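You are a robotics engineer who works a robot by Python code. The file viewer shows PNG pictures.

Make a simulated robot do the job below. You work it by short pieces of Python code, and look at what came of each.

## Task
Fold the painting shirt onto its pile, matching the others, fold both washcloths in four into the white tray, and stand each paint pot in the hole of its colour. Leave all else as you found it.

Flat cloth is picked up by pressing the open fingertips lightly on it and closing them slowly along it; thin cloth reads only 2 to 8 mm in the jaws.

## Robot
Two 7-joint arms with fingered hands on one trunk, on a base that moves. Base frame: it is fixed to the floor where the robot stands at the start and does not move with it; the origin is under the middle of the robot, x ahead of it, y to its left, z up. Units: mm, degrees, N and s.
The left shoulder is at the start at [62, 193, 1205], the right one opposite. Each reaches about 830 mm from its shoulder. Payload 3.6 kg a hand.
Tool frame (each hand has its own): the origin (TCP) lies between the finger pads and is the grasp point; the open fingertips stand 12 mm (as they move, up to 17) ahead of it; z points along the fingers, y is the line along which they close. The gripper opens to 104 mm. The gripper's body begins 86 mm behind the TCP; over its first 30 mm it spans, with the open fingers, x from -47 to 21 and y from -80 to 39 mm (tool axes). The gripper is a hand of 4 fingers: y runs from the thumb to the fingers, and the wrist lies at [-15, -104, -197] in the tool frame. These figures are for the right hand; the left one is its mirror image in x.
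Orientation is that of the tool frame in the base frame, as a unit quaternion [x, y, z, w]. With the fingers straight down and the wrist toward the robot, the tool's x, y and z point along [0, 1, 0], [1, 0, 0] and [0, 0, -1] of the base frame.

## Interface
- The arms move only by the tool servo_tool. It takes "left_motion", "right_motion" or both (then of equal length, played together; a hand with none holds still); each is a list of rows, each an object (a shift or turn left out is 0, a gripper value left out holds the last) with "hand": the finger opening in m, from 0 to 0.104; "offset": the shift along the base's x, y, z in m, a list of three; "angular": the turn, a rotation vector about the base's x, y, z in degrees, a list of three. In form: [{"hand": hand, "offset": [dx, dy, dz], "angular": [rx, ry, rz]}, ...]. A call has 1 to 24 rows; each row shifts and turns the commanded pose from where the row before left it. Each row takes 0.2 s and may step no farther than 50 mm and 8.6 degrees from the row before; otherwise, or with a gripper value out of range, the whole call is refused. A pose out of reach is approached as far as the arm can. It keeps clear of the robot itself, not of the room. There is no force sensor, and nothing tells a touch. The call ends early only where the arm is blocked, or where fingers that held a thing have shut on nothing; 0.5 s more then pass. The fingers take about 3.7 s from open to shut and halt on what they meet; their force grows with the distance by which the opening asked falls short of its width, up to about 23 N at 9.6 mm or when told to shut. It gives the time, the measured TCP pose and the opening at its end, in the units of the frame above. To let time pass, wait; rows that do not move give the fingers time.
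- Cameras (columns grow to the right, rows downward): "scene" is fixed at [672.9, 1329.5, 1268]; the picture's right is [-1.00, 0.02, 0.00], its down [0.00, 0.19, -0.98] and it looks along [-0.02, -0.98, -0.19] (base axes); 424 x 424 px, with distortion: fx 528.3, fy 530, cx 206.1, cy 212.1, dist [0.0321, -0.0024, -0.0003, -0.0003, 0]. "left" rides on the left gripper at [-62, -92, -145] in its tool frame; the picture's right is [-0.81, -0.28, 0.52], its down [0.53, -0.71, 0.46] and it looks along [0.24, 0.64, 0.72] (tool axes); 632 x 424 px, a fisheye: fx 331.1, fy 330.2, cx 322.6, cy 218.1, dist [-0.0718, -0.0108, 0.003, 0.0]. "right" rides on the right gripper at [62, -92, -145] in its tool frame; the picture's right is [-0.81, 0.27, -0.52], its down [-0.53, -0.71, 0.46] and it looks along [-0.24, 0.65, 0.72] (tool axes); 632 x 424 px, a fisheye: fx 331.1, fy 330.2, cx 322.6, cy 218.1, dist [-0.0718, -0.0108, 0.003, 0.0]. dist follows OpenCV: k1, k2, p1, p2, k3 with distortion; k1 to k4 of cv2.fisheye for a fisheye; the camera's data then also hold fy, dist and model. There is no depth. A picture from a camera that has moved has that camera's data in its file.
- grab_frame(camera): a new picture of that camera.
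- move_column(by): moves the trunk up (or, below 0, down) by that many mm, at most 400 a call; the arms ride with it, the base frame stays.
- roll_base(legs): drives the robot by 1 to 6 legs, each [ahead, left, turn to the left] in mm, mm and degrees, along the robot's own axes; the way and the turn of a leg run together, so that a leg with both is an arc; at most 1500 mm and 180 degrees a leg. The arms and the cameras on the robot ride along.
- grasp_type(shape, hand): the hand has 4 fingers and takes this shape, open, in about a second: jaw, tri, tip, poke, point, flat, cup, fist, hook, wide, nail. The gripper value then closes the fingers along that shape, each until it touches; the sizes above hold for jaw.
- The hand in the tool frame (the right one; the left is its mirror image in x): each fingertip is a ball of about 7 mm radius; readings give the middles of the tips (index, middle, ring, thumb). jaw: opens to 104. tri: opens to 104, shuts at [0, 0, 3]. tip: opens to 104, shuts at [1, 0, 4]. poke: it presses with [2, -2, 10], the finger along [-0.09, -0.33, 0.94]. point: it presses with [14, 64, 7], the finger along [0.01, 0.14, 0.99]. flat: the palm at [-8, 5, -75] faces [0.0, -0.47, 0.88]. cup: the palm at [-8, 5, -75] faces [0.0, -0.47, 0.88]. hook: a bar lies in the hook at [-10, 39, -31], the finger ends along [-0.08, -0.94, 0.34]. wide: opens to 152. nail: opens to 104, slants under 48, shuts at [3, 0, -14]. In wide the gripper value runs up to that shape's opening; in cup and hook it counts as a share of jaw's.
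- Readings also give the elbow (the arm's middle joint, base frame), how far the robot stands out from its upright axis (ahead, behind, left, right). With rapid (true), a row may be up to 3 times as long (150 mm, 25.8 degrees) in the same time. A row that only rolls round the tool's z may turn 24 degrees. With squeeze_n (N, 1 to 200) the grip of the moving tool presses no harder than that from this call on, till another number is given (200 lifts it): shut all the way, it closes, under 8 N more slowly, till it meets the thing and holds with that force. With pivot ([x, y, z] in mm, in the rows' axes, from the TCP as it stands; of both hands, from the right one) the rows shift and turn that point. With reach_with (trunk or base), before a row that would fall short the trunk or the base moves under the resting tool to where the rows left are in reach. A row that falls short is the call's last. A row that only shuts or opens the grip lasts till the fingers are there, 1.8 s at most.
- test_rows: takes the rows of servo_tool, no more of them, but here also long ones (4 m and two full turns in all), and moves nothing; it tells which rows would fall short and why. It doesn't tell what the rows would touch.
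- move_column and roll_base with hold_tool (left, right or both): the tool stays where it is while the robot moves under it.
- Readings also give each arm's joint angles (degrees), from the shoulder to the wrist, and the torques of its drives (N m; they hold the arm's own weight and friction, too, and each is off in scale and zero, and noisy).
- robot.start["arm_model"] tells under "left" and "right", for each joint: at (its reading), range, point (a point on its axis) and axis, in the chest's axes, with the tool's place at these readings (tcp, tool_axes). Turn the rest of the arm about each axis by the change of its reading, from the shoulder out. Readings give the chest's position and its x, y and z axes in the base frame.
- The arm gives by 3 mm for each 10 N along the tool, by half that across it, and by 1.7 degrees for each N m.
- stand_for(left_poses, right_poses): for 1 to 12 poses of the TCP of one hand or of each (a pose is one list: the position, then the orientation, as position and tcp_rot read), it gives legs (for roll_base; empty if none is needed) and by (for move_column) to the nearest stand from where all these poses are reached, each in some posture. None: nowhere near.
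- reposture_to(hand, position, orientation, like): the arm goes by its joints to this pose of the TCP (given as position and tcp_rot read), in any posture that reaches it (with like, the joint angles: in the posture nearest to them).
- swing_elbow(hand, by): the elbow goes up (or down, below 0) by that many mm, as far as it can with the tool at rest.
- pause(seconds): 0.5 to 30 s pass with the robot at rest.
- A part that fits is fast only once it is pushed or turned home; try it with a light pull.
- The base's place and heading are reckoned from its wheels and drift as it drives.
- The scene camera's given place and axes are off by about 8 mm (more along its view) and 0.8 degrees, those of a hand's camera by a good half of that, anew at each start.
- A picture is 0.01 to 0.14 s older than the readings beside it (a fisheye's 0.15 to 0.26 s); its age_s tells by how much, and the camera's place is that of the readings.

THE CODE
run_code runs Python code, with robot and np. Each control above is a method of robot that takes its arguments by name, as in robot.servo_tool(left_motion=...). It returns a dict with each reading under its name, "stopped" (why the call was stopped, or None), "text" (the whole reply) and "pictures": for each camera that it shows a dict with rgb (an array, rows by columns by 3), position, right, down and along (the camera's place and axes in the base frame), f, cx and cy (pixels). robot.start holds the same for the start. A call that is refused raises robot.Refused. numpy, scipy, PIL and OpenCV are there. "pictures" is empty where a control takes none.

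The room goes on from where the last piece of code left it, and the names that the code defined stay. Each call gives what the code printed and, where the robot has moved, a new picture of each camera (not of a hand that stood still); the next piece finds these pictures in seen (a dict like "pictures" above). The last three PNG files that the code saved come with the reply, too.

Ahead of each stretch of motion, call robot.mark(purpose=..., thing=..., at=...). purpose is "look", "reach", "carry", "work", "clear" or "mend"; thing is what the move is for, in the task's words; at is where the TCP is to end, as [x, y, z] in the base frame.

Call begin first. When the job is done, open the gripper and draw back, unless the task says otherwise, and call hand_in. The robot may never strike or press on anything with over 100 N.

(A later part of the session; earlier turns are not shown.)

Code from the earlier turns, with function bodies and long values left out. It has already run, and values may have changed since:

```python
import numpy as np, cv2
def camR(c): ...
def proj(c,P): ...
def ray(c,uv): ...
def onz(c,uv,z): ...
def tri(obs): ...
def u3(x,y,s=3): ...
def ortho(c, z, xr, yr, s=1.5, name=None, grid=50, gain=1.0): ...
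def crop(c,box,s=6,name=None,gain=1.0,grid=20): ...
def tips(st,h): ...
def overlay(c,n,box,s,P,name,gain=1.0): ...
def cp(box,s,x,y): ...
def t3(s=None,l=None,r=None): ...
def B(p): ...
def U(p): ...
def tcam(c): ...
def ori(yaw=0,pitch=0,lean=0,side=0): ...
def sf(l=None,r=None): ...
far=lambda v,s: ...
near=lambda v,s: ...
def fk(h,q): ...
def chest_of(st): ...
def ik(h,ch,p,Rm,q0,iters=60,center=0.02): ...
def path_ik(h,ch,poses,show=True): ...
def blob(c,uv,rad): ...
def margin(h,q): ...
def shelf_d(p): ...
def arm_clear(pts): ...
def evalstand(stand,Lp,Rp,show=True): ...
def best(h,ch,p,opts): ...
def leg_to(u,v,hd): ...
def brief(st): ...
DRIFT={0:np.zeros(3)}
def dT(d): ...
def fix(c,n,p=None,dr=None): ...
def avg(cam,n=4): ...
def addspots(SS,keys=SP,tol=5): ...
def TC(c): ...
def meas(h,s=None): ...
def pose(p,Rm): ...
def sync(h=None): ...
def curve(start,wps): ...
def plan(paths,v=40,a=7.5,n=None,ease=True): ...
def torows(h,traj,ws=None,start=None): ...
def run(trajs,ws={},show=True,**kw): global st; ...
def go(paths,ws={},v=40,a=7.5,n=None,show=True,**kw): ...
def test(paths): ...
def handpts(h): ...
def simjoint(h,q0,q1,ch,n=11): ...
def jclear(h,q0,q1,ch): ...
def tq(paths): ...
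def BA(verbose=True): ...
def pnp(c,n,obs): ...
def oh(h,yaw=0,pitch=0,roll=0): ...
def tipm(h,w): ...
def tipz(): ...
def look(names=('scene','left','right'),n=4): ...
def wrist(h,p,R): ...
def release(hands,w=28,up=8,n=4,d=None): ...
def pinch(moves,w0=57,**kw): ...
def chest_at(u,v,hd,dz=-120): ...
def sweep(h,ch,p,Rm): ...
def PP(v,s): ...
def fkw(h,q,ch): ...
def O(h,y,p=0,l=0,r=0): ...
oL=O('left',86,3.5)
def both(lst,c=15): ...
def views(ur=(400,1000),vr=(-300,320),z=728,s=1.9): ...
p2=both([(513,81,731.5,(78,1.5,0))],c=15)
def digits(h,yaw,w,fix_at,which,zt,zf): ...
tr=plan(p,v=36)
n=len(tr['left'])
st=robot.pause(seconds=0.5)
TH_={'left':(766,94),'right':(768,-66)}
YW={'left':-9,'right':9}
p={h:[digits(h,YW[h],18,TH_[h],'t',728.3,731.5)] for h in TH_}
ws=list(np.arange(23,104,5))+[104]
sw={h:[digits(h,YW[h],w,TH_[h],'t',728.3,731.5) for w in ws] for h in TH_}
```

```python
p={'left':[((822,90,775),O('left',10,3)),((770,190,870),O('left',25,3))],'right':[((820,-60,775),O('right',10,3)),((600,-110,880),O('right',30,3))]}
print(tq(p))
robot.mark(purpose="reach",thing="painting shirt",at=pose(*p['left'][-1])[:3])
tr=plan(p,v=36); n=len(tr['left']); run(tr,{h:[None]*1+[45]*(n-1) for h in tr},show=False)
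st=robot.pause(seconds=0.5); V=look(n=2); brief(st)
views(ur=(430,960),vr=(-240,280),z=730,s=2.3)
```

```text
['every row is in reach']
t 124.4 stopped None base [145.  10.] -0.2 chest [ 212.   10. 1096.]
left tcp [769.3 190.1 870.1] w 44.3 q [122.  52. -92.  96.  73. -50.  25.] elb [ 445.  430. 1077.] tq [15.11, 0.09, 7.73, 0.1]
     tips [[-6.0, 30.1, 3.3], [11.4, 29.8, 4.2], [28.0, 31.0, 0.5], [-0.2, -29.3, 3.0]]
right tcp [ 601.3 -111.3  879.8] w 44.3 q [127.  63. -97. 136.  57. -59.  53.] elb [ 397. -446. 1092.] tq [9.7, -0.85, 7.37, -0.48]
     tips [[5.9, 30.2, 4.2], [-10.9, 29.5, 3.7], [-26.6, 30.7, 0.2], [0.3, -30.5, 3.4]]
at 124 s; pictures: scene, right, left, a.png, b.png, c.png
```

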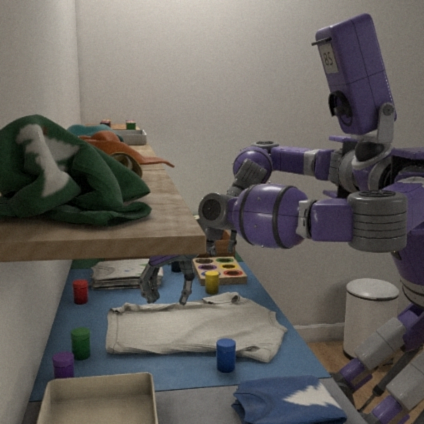

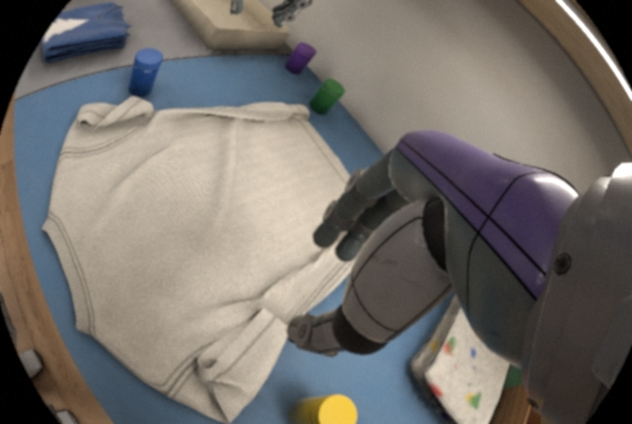

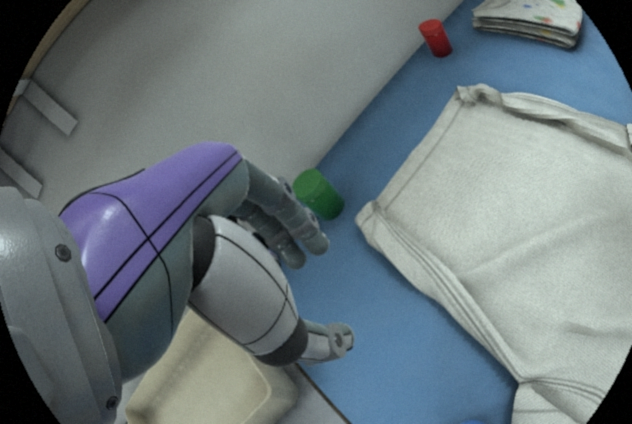

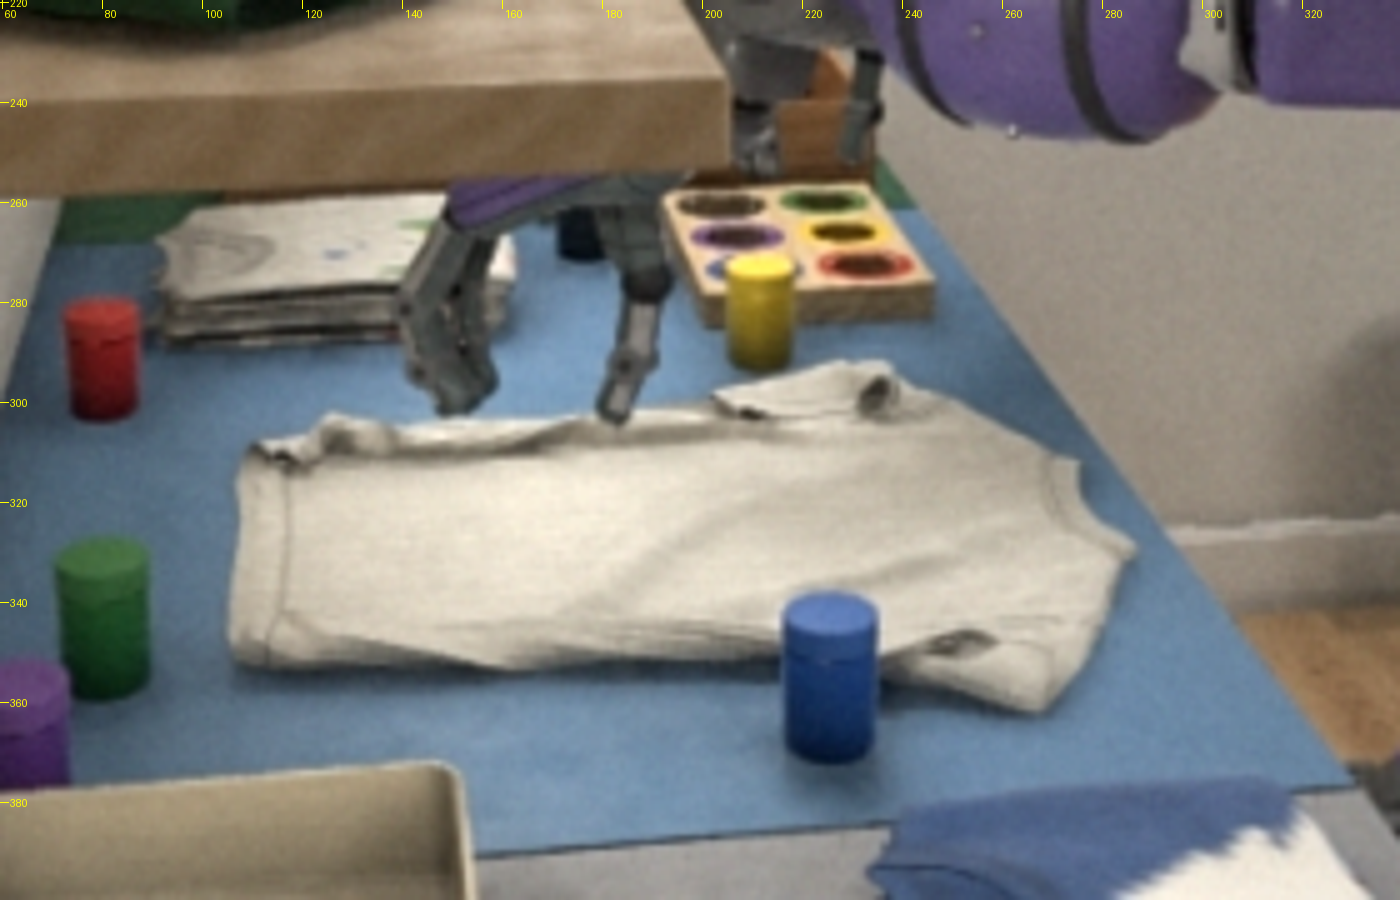

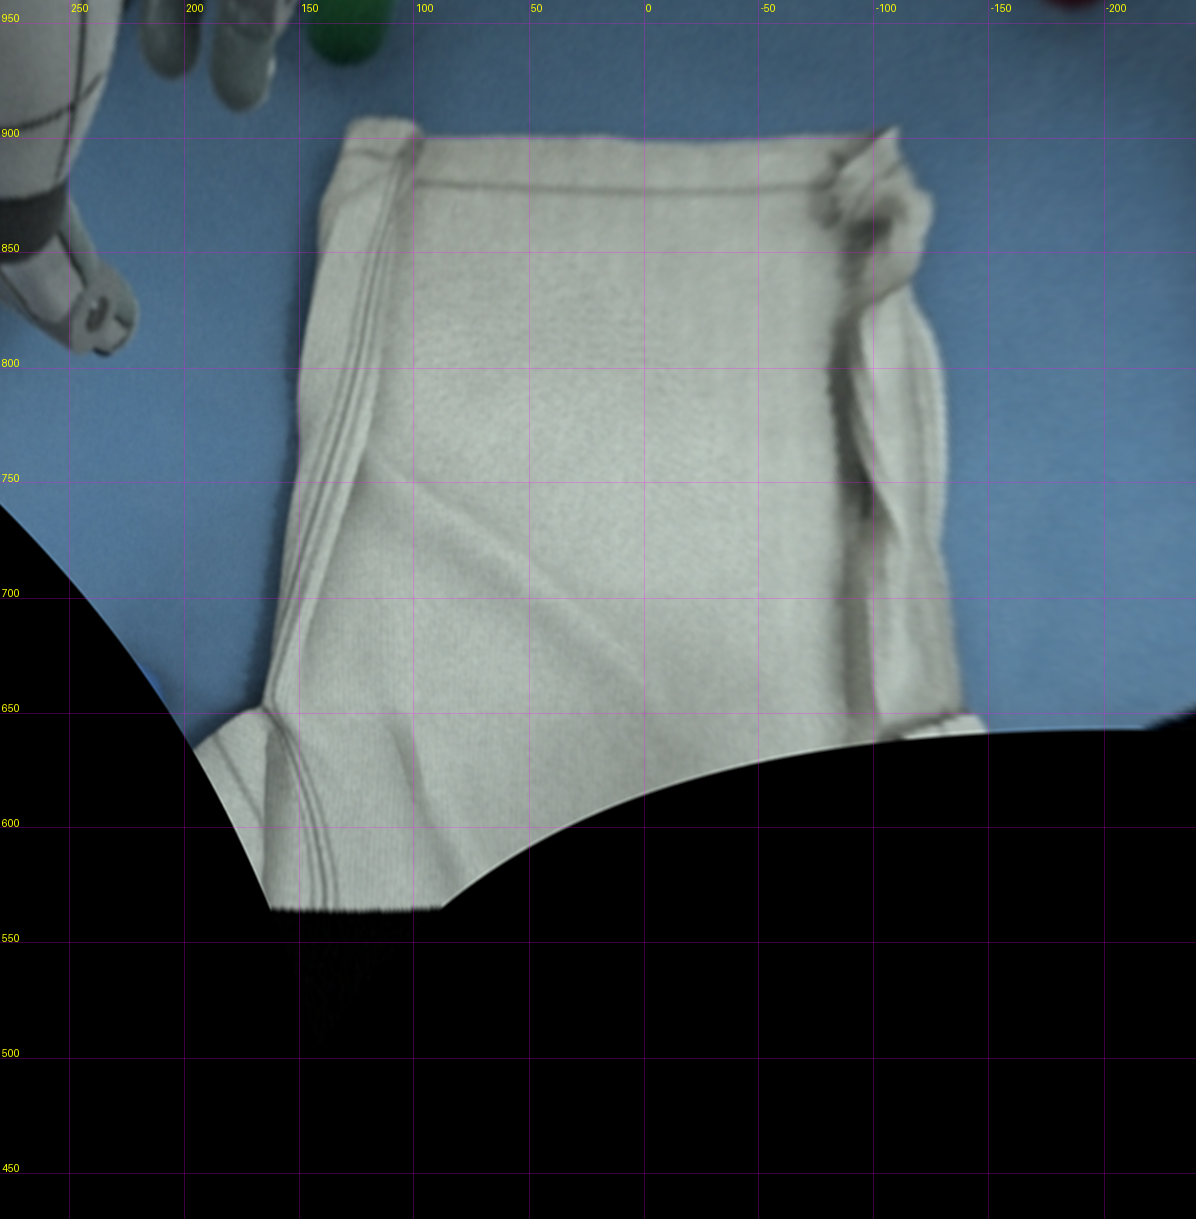

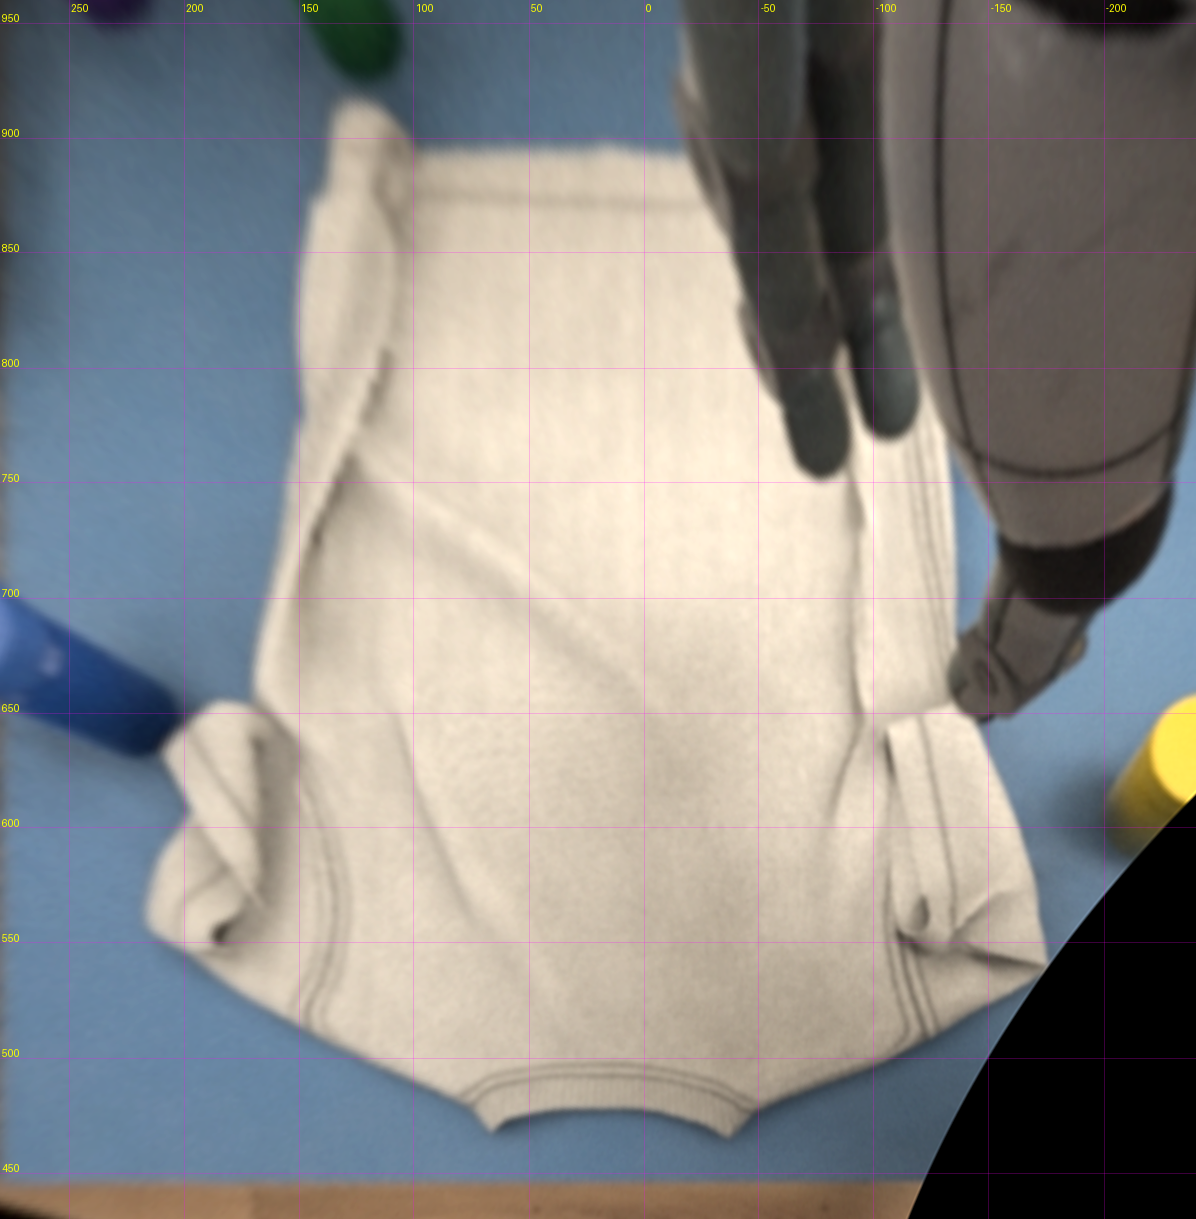

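```python
c=12
def S_(h,v,zt=731,zf=731.2,w=90): return digits(h,(-9 if h=='left' else 9),w,(880,v),'f',zt,zf)
a={'left':S_('left',c+62),'right':S_('right',c-58)}; b={'left':S_('left',c+168),'right':S_('right',c-168)}
p={h:[(a[h][0]+np.array([-12,0,38]),a[h][1]),a[h]] for h in a}
print(tq({h:p[h]+[b[h]] for h in p}))
robot.mark(purpose="mend",thing="painting shirt",at=pose(*b['left'])[:3])
go(p,{'left':90,'right':90},v=32,show=False); tipz()
go({h:[b[h]] for h in b},v=16); tipz()
crop(avg('scene',1),(60,220,340,400),5,'a.png',gain=1.4);
```

```text
['every row is in reach']
left [730.1 731.8 735.3 731.1] [17.74, 1.15, 6.43, 0.83, -0.37, 0.46, 0.0]
right [731.4 730.1 734.1 730.5] [16.13, 0.18, 7.15, -0.2, -0.64, 0.43, -0.09]
left err [-0.7  1.5  0.6] 0.4 deg
right err [ 0.5 -1.  -0. ] 0.2 deg
t 128.7 stopped None base [145.  10.] -0.2 chest [ 212.   10. 1095.]
left tcp [827.5 189.  735.2] w 90.6 q [110.  36. -97.  72.  58. -42.  43.] elb [ 490.  364. 1020.] tq [16.91, 1.12, 6.75, 0.09]
     tips [[-6.0, 52.0, 4.9], [11.3, 52.6, 3.3], [27.7, 53.0, -0.1], [-0.5, -52.9, 3.1]]
right tcp [ 828.8 -165.9  734.6] w 89.7 q [ 112.   35. -101.   72.   60.  -40.   45.] elb [ 494. -340. 1027.] tq [15.15, 0.8, 7.41, -0.35]
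     tips [[6.3, 51.9, 3.1], [-10.8, 51.8, 4.4], [-27.6, 52.3, 0.5], [0.0, -53.3, 3.2]]
NOTE ["left joints allow a turn about the tool's z of: [20.0, -90.0]", "right joints allow a turn about the tool's z of: [90.0, -10.0]"]
left [730.7 732.4 735.8 731.7] [16.91, 1.12, 6.75, 0.09, -0.1, 0.51, -0.06]
right [732.  730.7 734.7 730.9] [15.15, 0.8, 7.41, -0.35, -0.51, 0.5, -0.18]
at 129 s; pictures: scene, right, left, a.png
```

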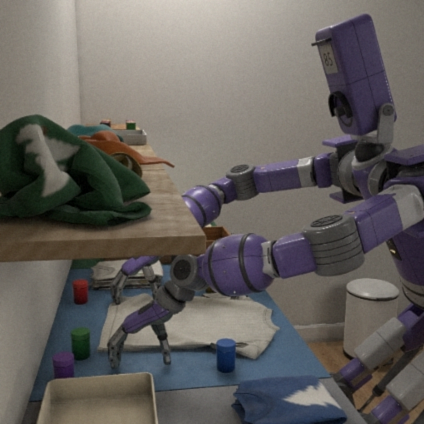

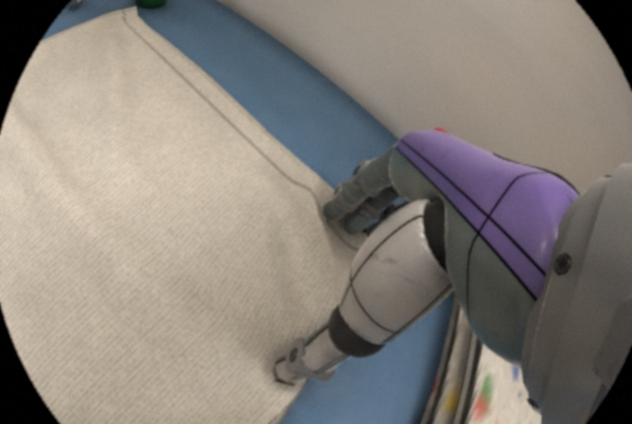

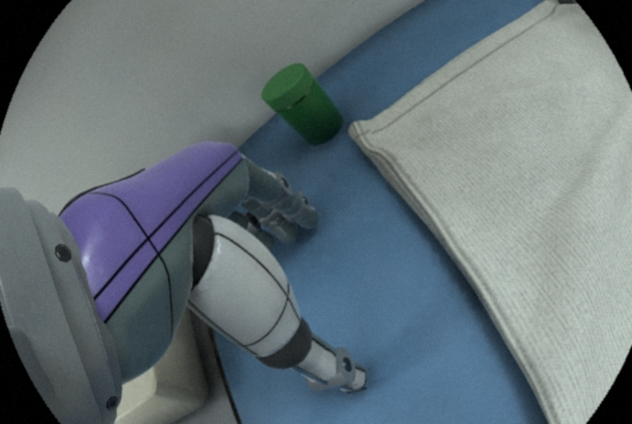

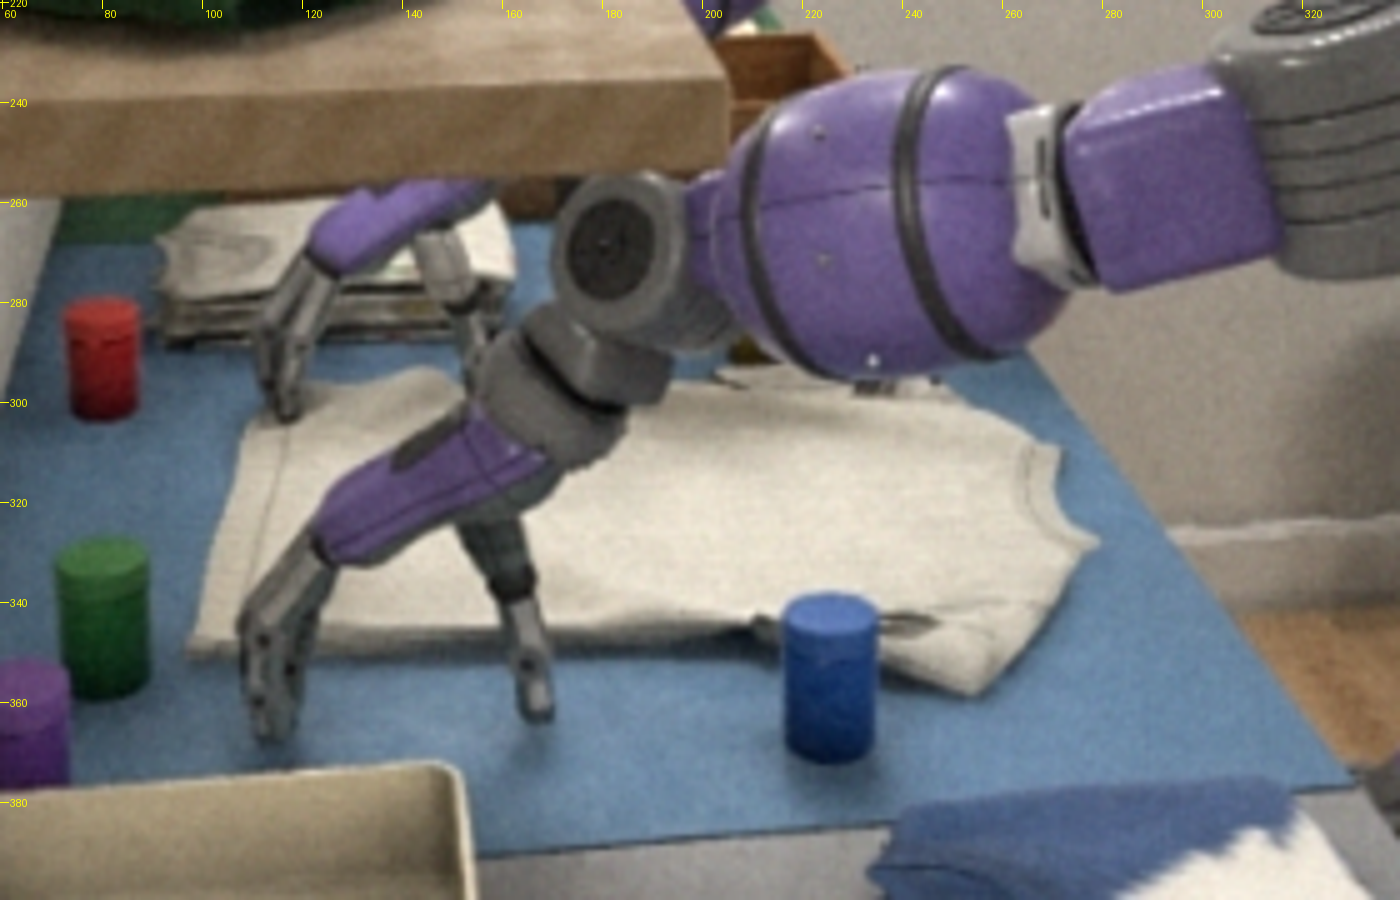

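```python
p={'left':[((822,188,775),O('left',10,3)),((770,170,870),O('left',25,3))],'right':[((822,-160,775),O('right',10,3)),((610,-150,890),O('right',30,3))]}
robot.mark(purpose="reach",thing="painting shirt",at=pose(*p['left'][-1])[:3])
tr=plan(p,v=36); n=len(tr['left']); run(tr,{h:[None]*1+[34]*(n-1) for h in tr},show=False)
st=robot.pause(seconds=0.5); V=look(n=2); brief(st)
views(ur=(430,980),vr=(-280,260),z=727,s=2.2)
```

```text
t 131.7 stopped None base [145.  10.] -0.2 chest [ 212.   10. 1095.]
left tcp [769.7 170.2 870.3] w 34.8 q [123.  50. -94.  96.  71. -50.  29.] elb [ 454.  421. 1081.] tq [14.93, 0.25, 7.77, -0.11]
     tips [[-6.2, 23.7, 3.9], [10.7, 24.4, 4.2], [28.6, 24.1, 0.4], [0.1, -25.2, 3.1]]
right tcp [ 611.3 -151.1  889.7] w 32.1 q [129.  70. -97. 133.  65. -55.  42.] elb [ 364. -465. 1094.] tq [9.15, -1.58, 7.5, -0.74]
     tips [[5.9, 23.5, 4.0], [-11.3, 23.8, 4.9], [-27.8, 24.3, 0.0], [0.0, -25.5, 3.5]]
at 132 s; pictures: scene, right, left, a.png, b.png, c.png
```

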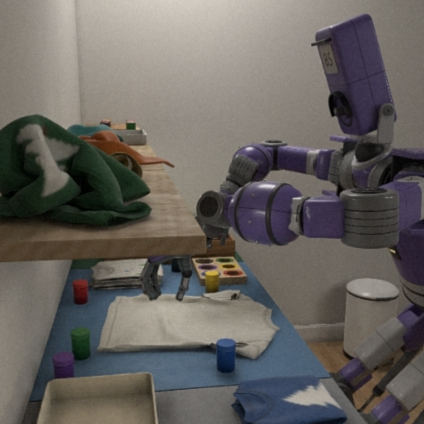

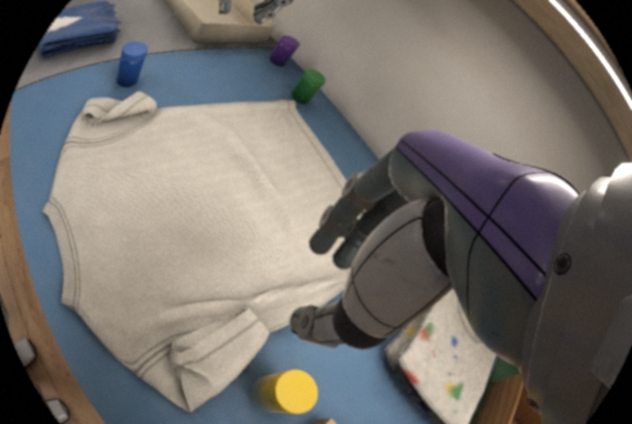

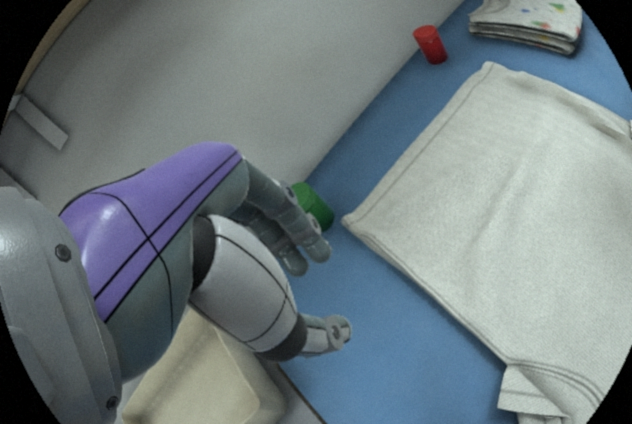

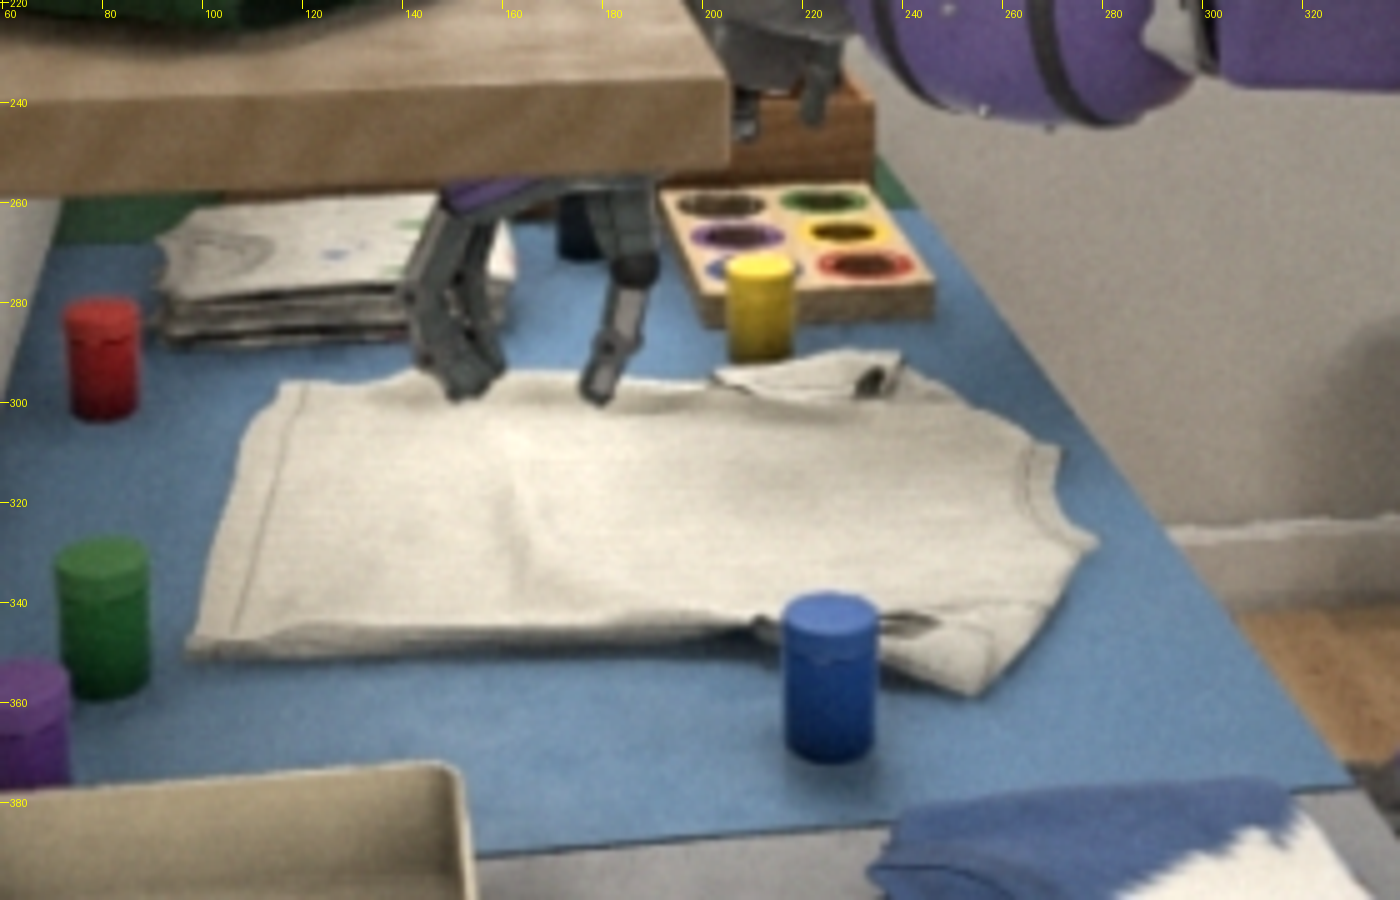

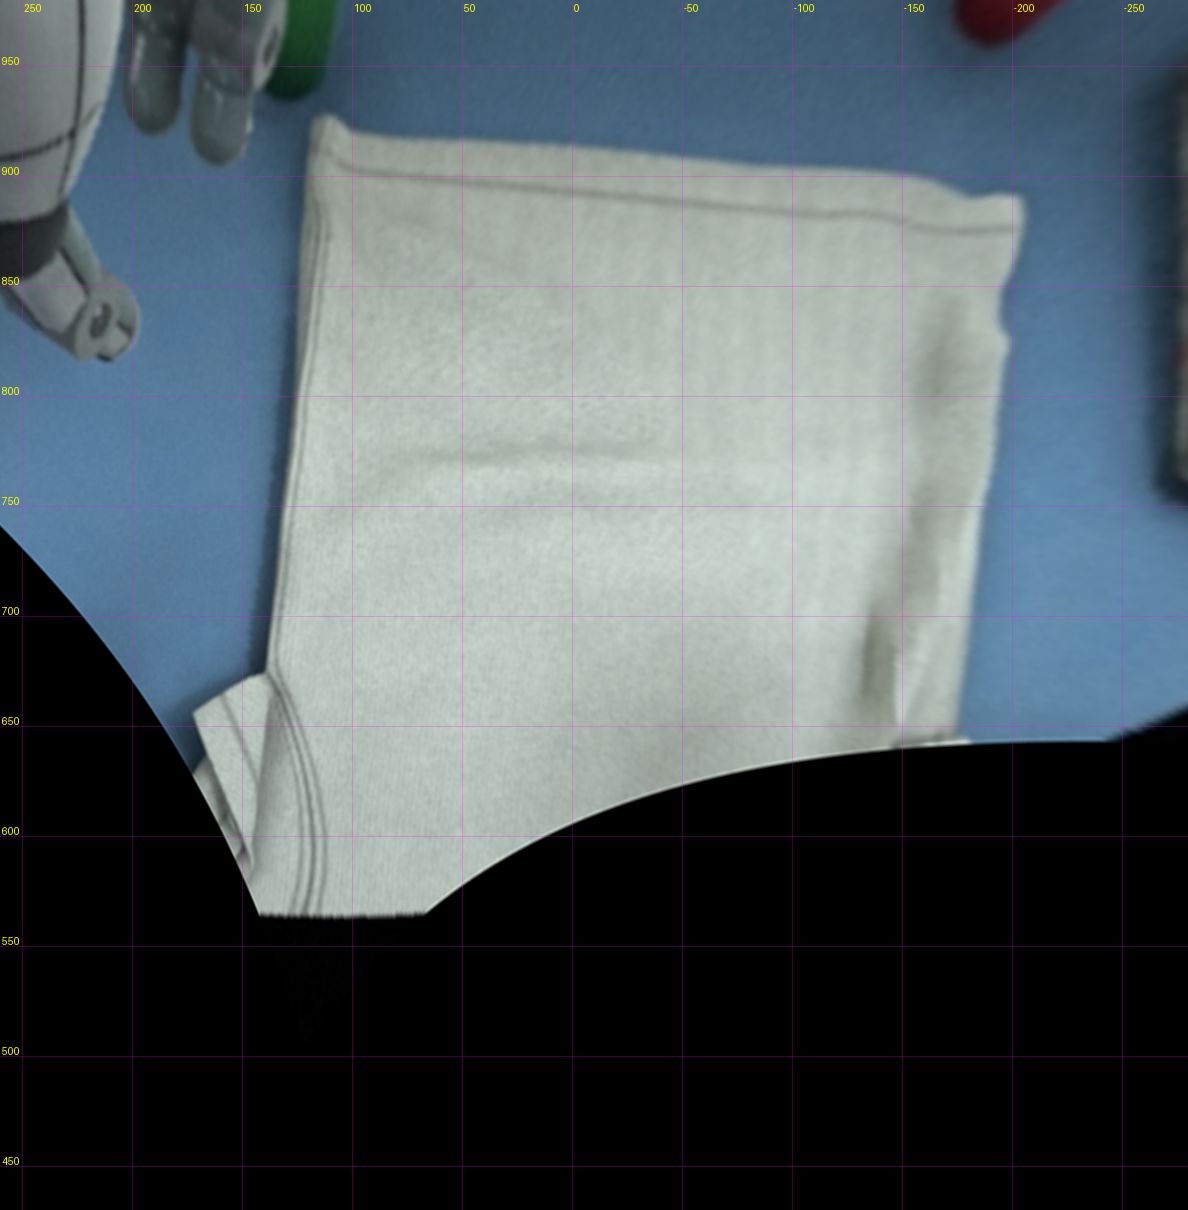

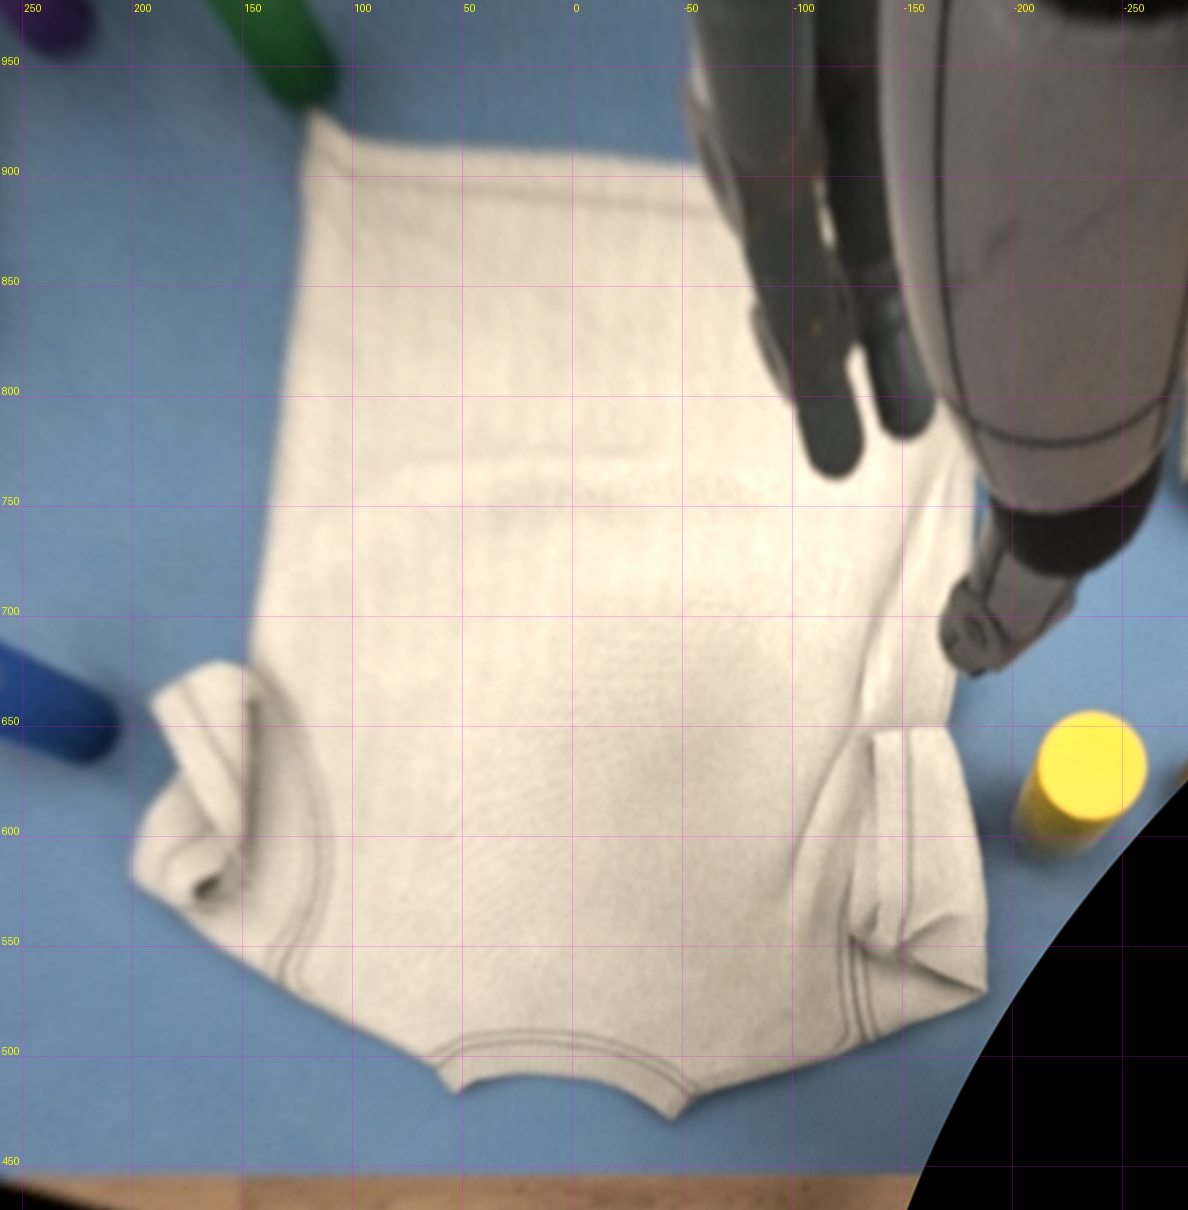

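```python
SO=np.array([478.,4.]); SA=-6.3
def sh(a,b,z):
    c,s=np.cos(np.radians(SA)),np.sin(np.radians(SA)); return np.array([SO[0]+a*c-b*s,SO[1]+a*s+b*c,z])
Lp=[(sh(398,155,733),oh('left',-76,2,5)),(sh(398,90,800),oh('left',-76,-5,10)),(sh(398,25,745),oh('left',-76,-10,15)),(sh(136,-130,733),oh('left',-90,0,0)),(sh(136,30,745),oh('left',-90,20,0)),(sh(42,80,735),oh('left',-86,3,0)),(sh(400,80,760),O('left',80,10,25))]
Rp=[(sh(125,175,733),oh('right',80,0,0)),(sh(125,-10,745),oh('right',80,20,0)),(sh(400,-155,733),oh('right',64,2,5)),(sh(400,-25,745),oh('right',64,-10,15)),(sh(42,-80,735),oh('right',76,3,0)),(sh(400,-80,760),O('right',70,10,25))]
for s in [(180,0,-6,-120),(195,0,-6,-120)]:
    print(s); evalstand(s,Lp,Rp)
```

```text
(180, 0, -6, -120)
   left [890.6 114.4 733. ] m 21 [ 114.    0.  125.   23.  -77.  -70. -108.] elb [ 591.  177. 1019.] ez 972..1027 shelf 168
   left [883.5  49.8 800. ] m 48 [115.  25. -89.  51. 105. -55. -55.] elb [ 586.  256. 1042.] ez 942..1114 shelf 115
   left [876.3 -14.8 745. ] m 38 [110.  15. -90.  48.  90. -50. -46.] elb [ 589.  201. 1013.] ez 925..1091 shelf 161
   left [ 598.9 -140.1  733. ] m 42 [ 110.   22. -103.  102.   74.  -39.   -1.] elb [ 583.  241. 1009.] ez 802..1157 shelf 233
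   left [616.5  18.9 745. ] m 35 [ 45.  28. -16. 109.  80. -78. -56.] elb [383. 312. 817.] ez 782..1063 shelf 279
   left [528.5  78.9 735. ] m 12 [ 31.  38. -13. 132.  66. -83. -40.] elb [322. 366. 833.] ez 772..1104 shelf 320
   left [884.4  39.6 760. ] m 56 [ 95.  33. -68.  62. 107. -38. -81.] elb [545. 304. 961.] ez 873..1039 shelf 208
   right [621.4 164.2 733. ] m 26 [ 99.   3. -89.  85.  68. -51.  -4.] elb [ 529. -216.  955.] ez 830..1140 shelf 258
   right [601.1 -19.7 745. ] m 34 [ 112.   42. -112.  110.  -61.   13.  125.] elb [ 465. -414. 1024.] ez 781..1118 shelf 304
   right [ 858.6 -194.   733. ] m 30 [ 93.   8. -16.  32.  53. -73. -75.] elb [ 521. -264.  952.] ez 949..1044 shelf 200
   right [872.8 -64.7 745. ] m 26 [110.   3. -90.  37.  90. -49. -45.] elb [ 549. -221. 1014.] ez 950..1069 shelf 165
   right [511.  -80.1 735. ] m 12 [ 129.   46. -134.  132.   45.  -20.   26.] elb [ 455. -432. 1088.] ez 771..1131 shelf 327
   right [ 866.8 -119.4  760. ] m 50 [ 96.  27. -71.  59. 112. -36. -84.] elb [ 492. -343.  958.] ez 875..1023 shelf 224
(195, 0, -6, -120)
   left [890.6 114.4 733. ] m 37 [ 89.  15. -15.  39.  57. -78. -77.] elb [572. 228. 938.] ez 933..1058 shelf 200
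   left [883.5  49.8 800. ] m 51 [115.  28. -90.  58. 103. -53. -50.] elb [ 596.  275. 1044.] ez 924..1132 shelf 114
   left [876.3 -14.8 745. ] m 41 [110.  18. -91.  55.  88. -49. -40.] elb [ 603.  220. 1015.] ez 906..1105 shelf 159
   left [ 598.9 -140.1  733. ] m 39 [ 73.  17. -59. 105.  55. -73. -17.] elb [512. 225. 858.] ez 797..1172 shelf 261
   left [616.5  18.9 745. ] m 32 [ 42.  27. -14. 112.  78. -79. -55.] elb [384. 310. 812.] ez 778..1064 shelf 279
   left [528.5  78.9 735. ] m 9 [ 28.  40. -14. 135.  66. -81. -38.] elb [327. 374. 838.] ez 773..1106 shelf 320
   left [884.4  39.6 760. ] m 58 [ 92.  35. -66.  68. 102. -38. -76.] elb [551. 316. 954.] ez 860..1044 shelf 209
   right [621.4 164.2 733. ] m 26 [ 98.   3. -90.  89.  65. -51.  -0.] elb [ 542. -220.  952.] ez 824..1148 shelf 258
   right [601.1 -19.7 745. ] m 31 [ 113.   43. -115.  113.  -66.   11.  130.] elb [ 478. -417. 1029.] ez 778..1115 shelf 300
   right [ 858.6 -194.   733. ] m 42 [ 93.  19. -47.  44.  80. -65. -65.] elb [ 520. -311.  951.] ez 920..1069 shelf 200
   right [872.8 -64.7 745. ] m 31 [111.   8. -92.  47.  87. -49. -37.] elb [ 561. -246. 1015.] ez 925..1092 shelf 164
   right [511.  -80.1 735. ] m 9 [ 130.   45. -136.  135.   36.  -21.   34.] elb [ 471. -432. 1091.] ez 771..1124 shelf 314
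   right [ 866.8 -119.4  760. ] m 52 [ 96.  30. -74.  65. 112. -33. -80.] elb [ 499. -359.  960.] ez 861..1028 shelf 224
at 132 s; pictures: none, as the robot has not moved
```

```python
lg=leg_to(195,0,-6)
robot.mark(purpose="reach",thing="painting shirt",at=pose(sh(398,150,790),oL)[:3])
st=robot.roll_base(legs=[lg],hold_tool='both'); brief(st)
STAND=3; DRIFT[3]=DRIFT[2].copy(); sync()
oF=oh('left',-80,2,4); oN=oh('right',80,2,0)
p={'left':[((840,135,815),oh('left',-60,3,6)),(sh(392,152,790),oF)],'right':[((605,-10,860),oh('right',60,2,0)),((610,140,815),oN)]}
print(tq(p)); go(p,v=38,show=False)
st=robot.pause(seconds=0.5); V=look(n=2); brief(st)
crop(V['right'],(130,80,450,400),4,'c.png',gain=1.3);crop(V['left'],(220,100,540,420),4,'b.png',gain=1.3);crop(V['scene'],(160,300,300,390),10,'a.png',gain=1.4);
```

```text
t 133.6 stopped None base [193.   1.] -5.9 chest [ 261.   -6. 1096.]
left tcp [768.3 170.8 869.7] w 34.8 q [122.  67. -93. 114.  66. -52.  36.] elb [ 473.  443. 1080.] tq [11.67, 0.43, 7.58, 0.23]
     tips [[-6.2, 23.7, 3.9], [10.7, 24.4, 4.2], [28.6, 24.1, 0.4], [0.1, -25.2, 3.1]]
right tcp [ 609.6 -150.7  889.8] w 32.1 q [130.  64. -97. 140.  60. -58.  50.] elb [ 394. -481. 1098.] tq [9.1, -1.15, 6.96, -0.73]
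     tips [[5.9, 23.5, 4.0], [-11.3, 23.8, 4.9], [-27.8, 24.3, 0.0], [0.0, -25.5, 3.5]]
['every row is in reach']
t 136.5 stopped None base [193.   1.] -5.9 chest [ 262.   -6. 1094.]
left tcp [884.9 111.4 790.4] w 34.8 q [110.  30. -80.  44. 116. -64. -73.] elb [ 587.  287. 1022.] tq [18.67, 1.99, 5.22, 1.3]
     tips [[-6.2, 23.7, 3.9], [10.7, 24.4, 4.2], [28.6, 24.1, 0.4], [0.1, -25.2, 3.1]]
right tcp [609.8 139.3 814.9] w 32.1 q [ 120.   10. -100.  102.   78.  -41.   11.] elb [ 566. -255. 1061.] tq [12.88, -0.19, 8.51, 0.1]
     tips [[5.9, 23.5, 4.0], [-11.3, 23.8, 4.9], [-27.8, 24.3, 0.0], [0.0, -25.5, 3.5]]
at 136 s; pictures: scene, right, left, c.png, b.png, a.png
```

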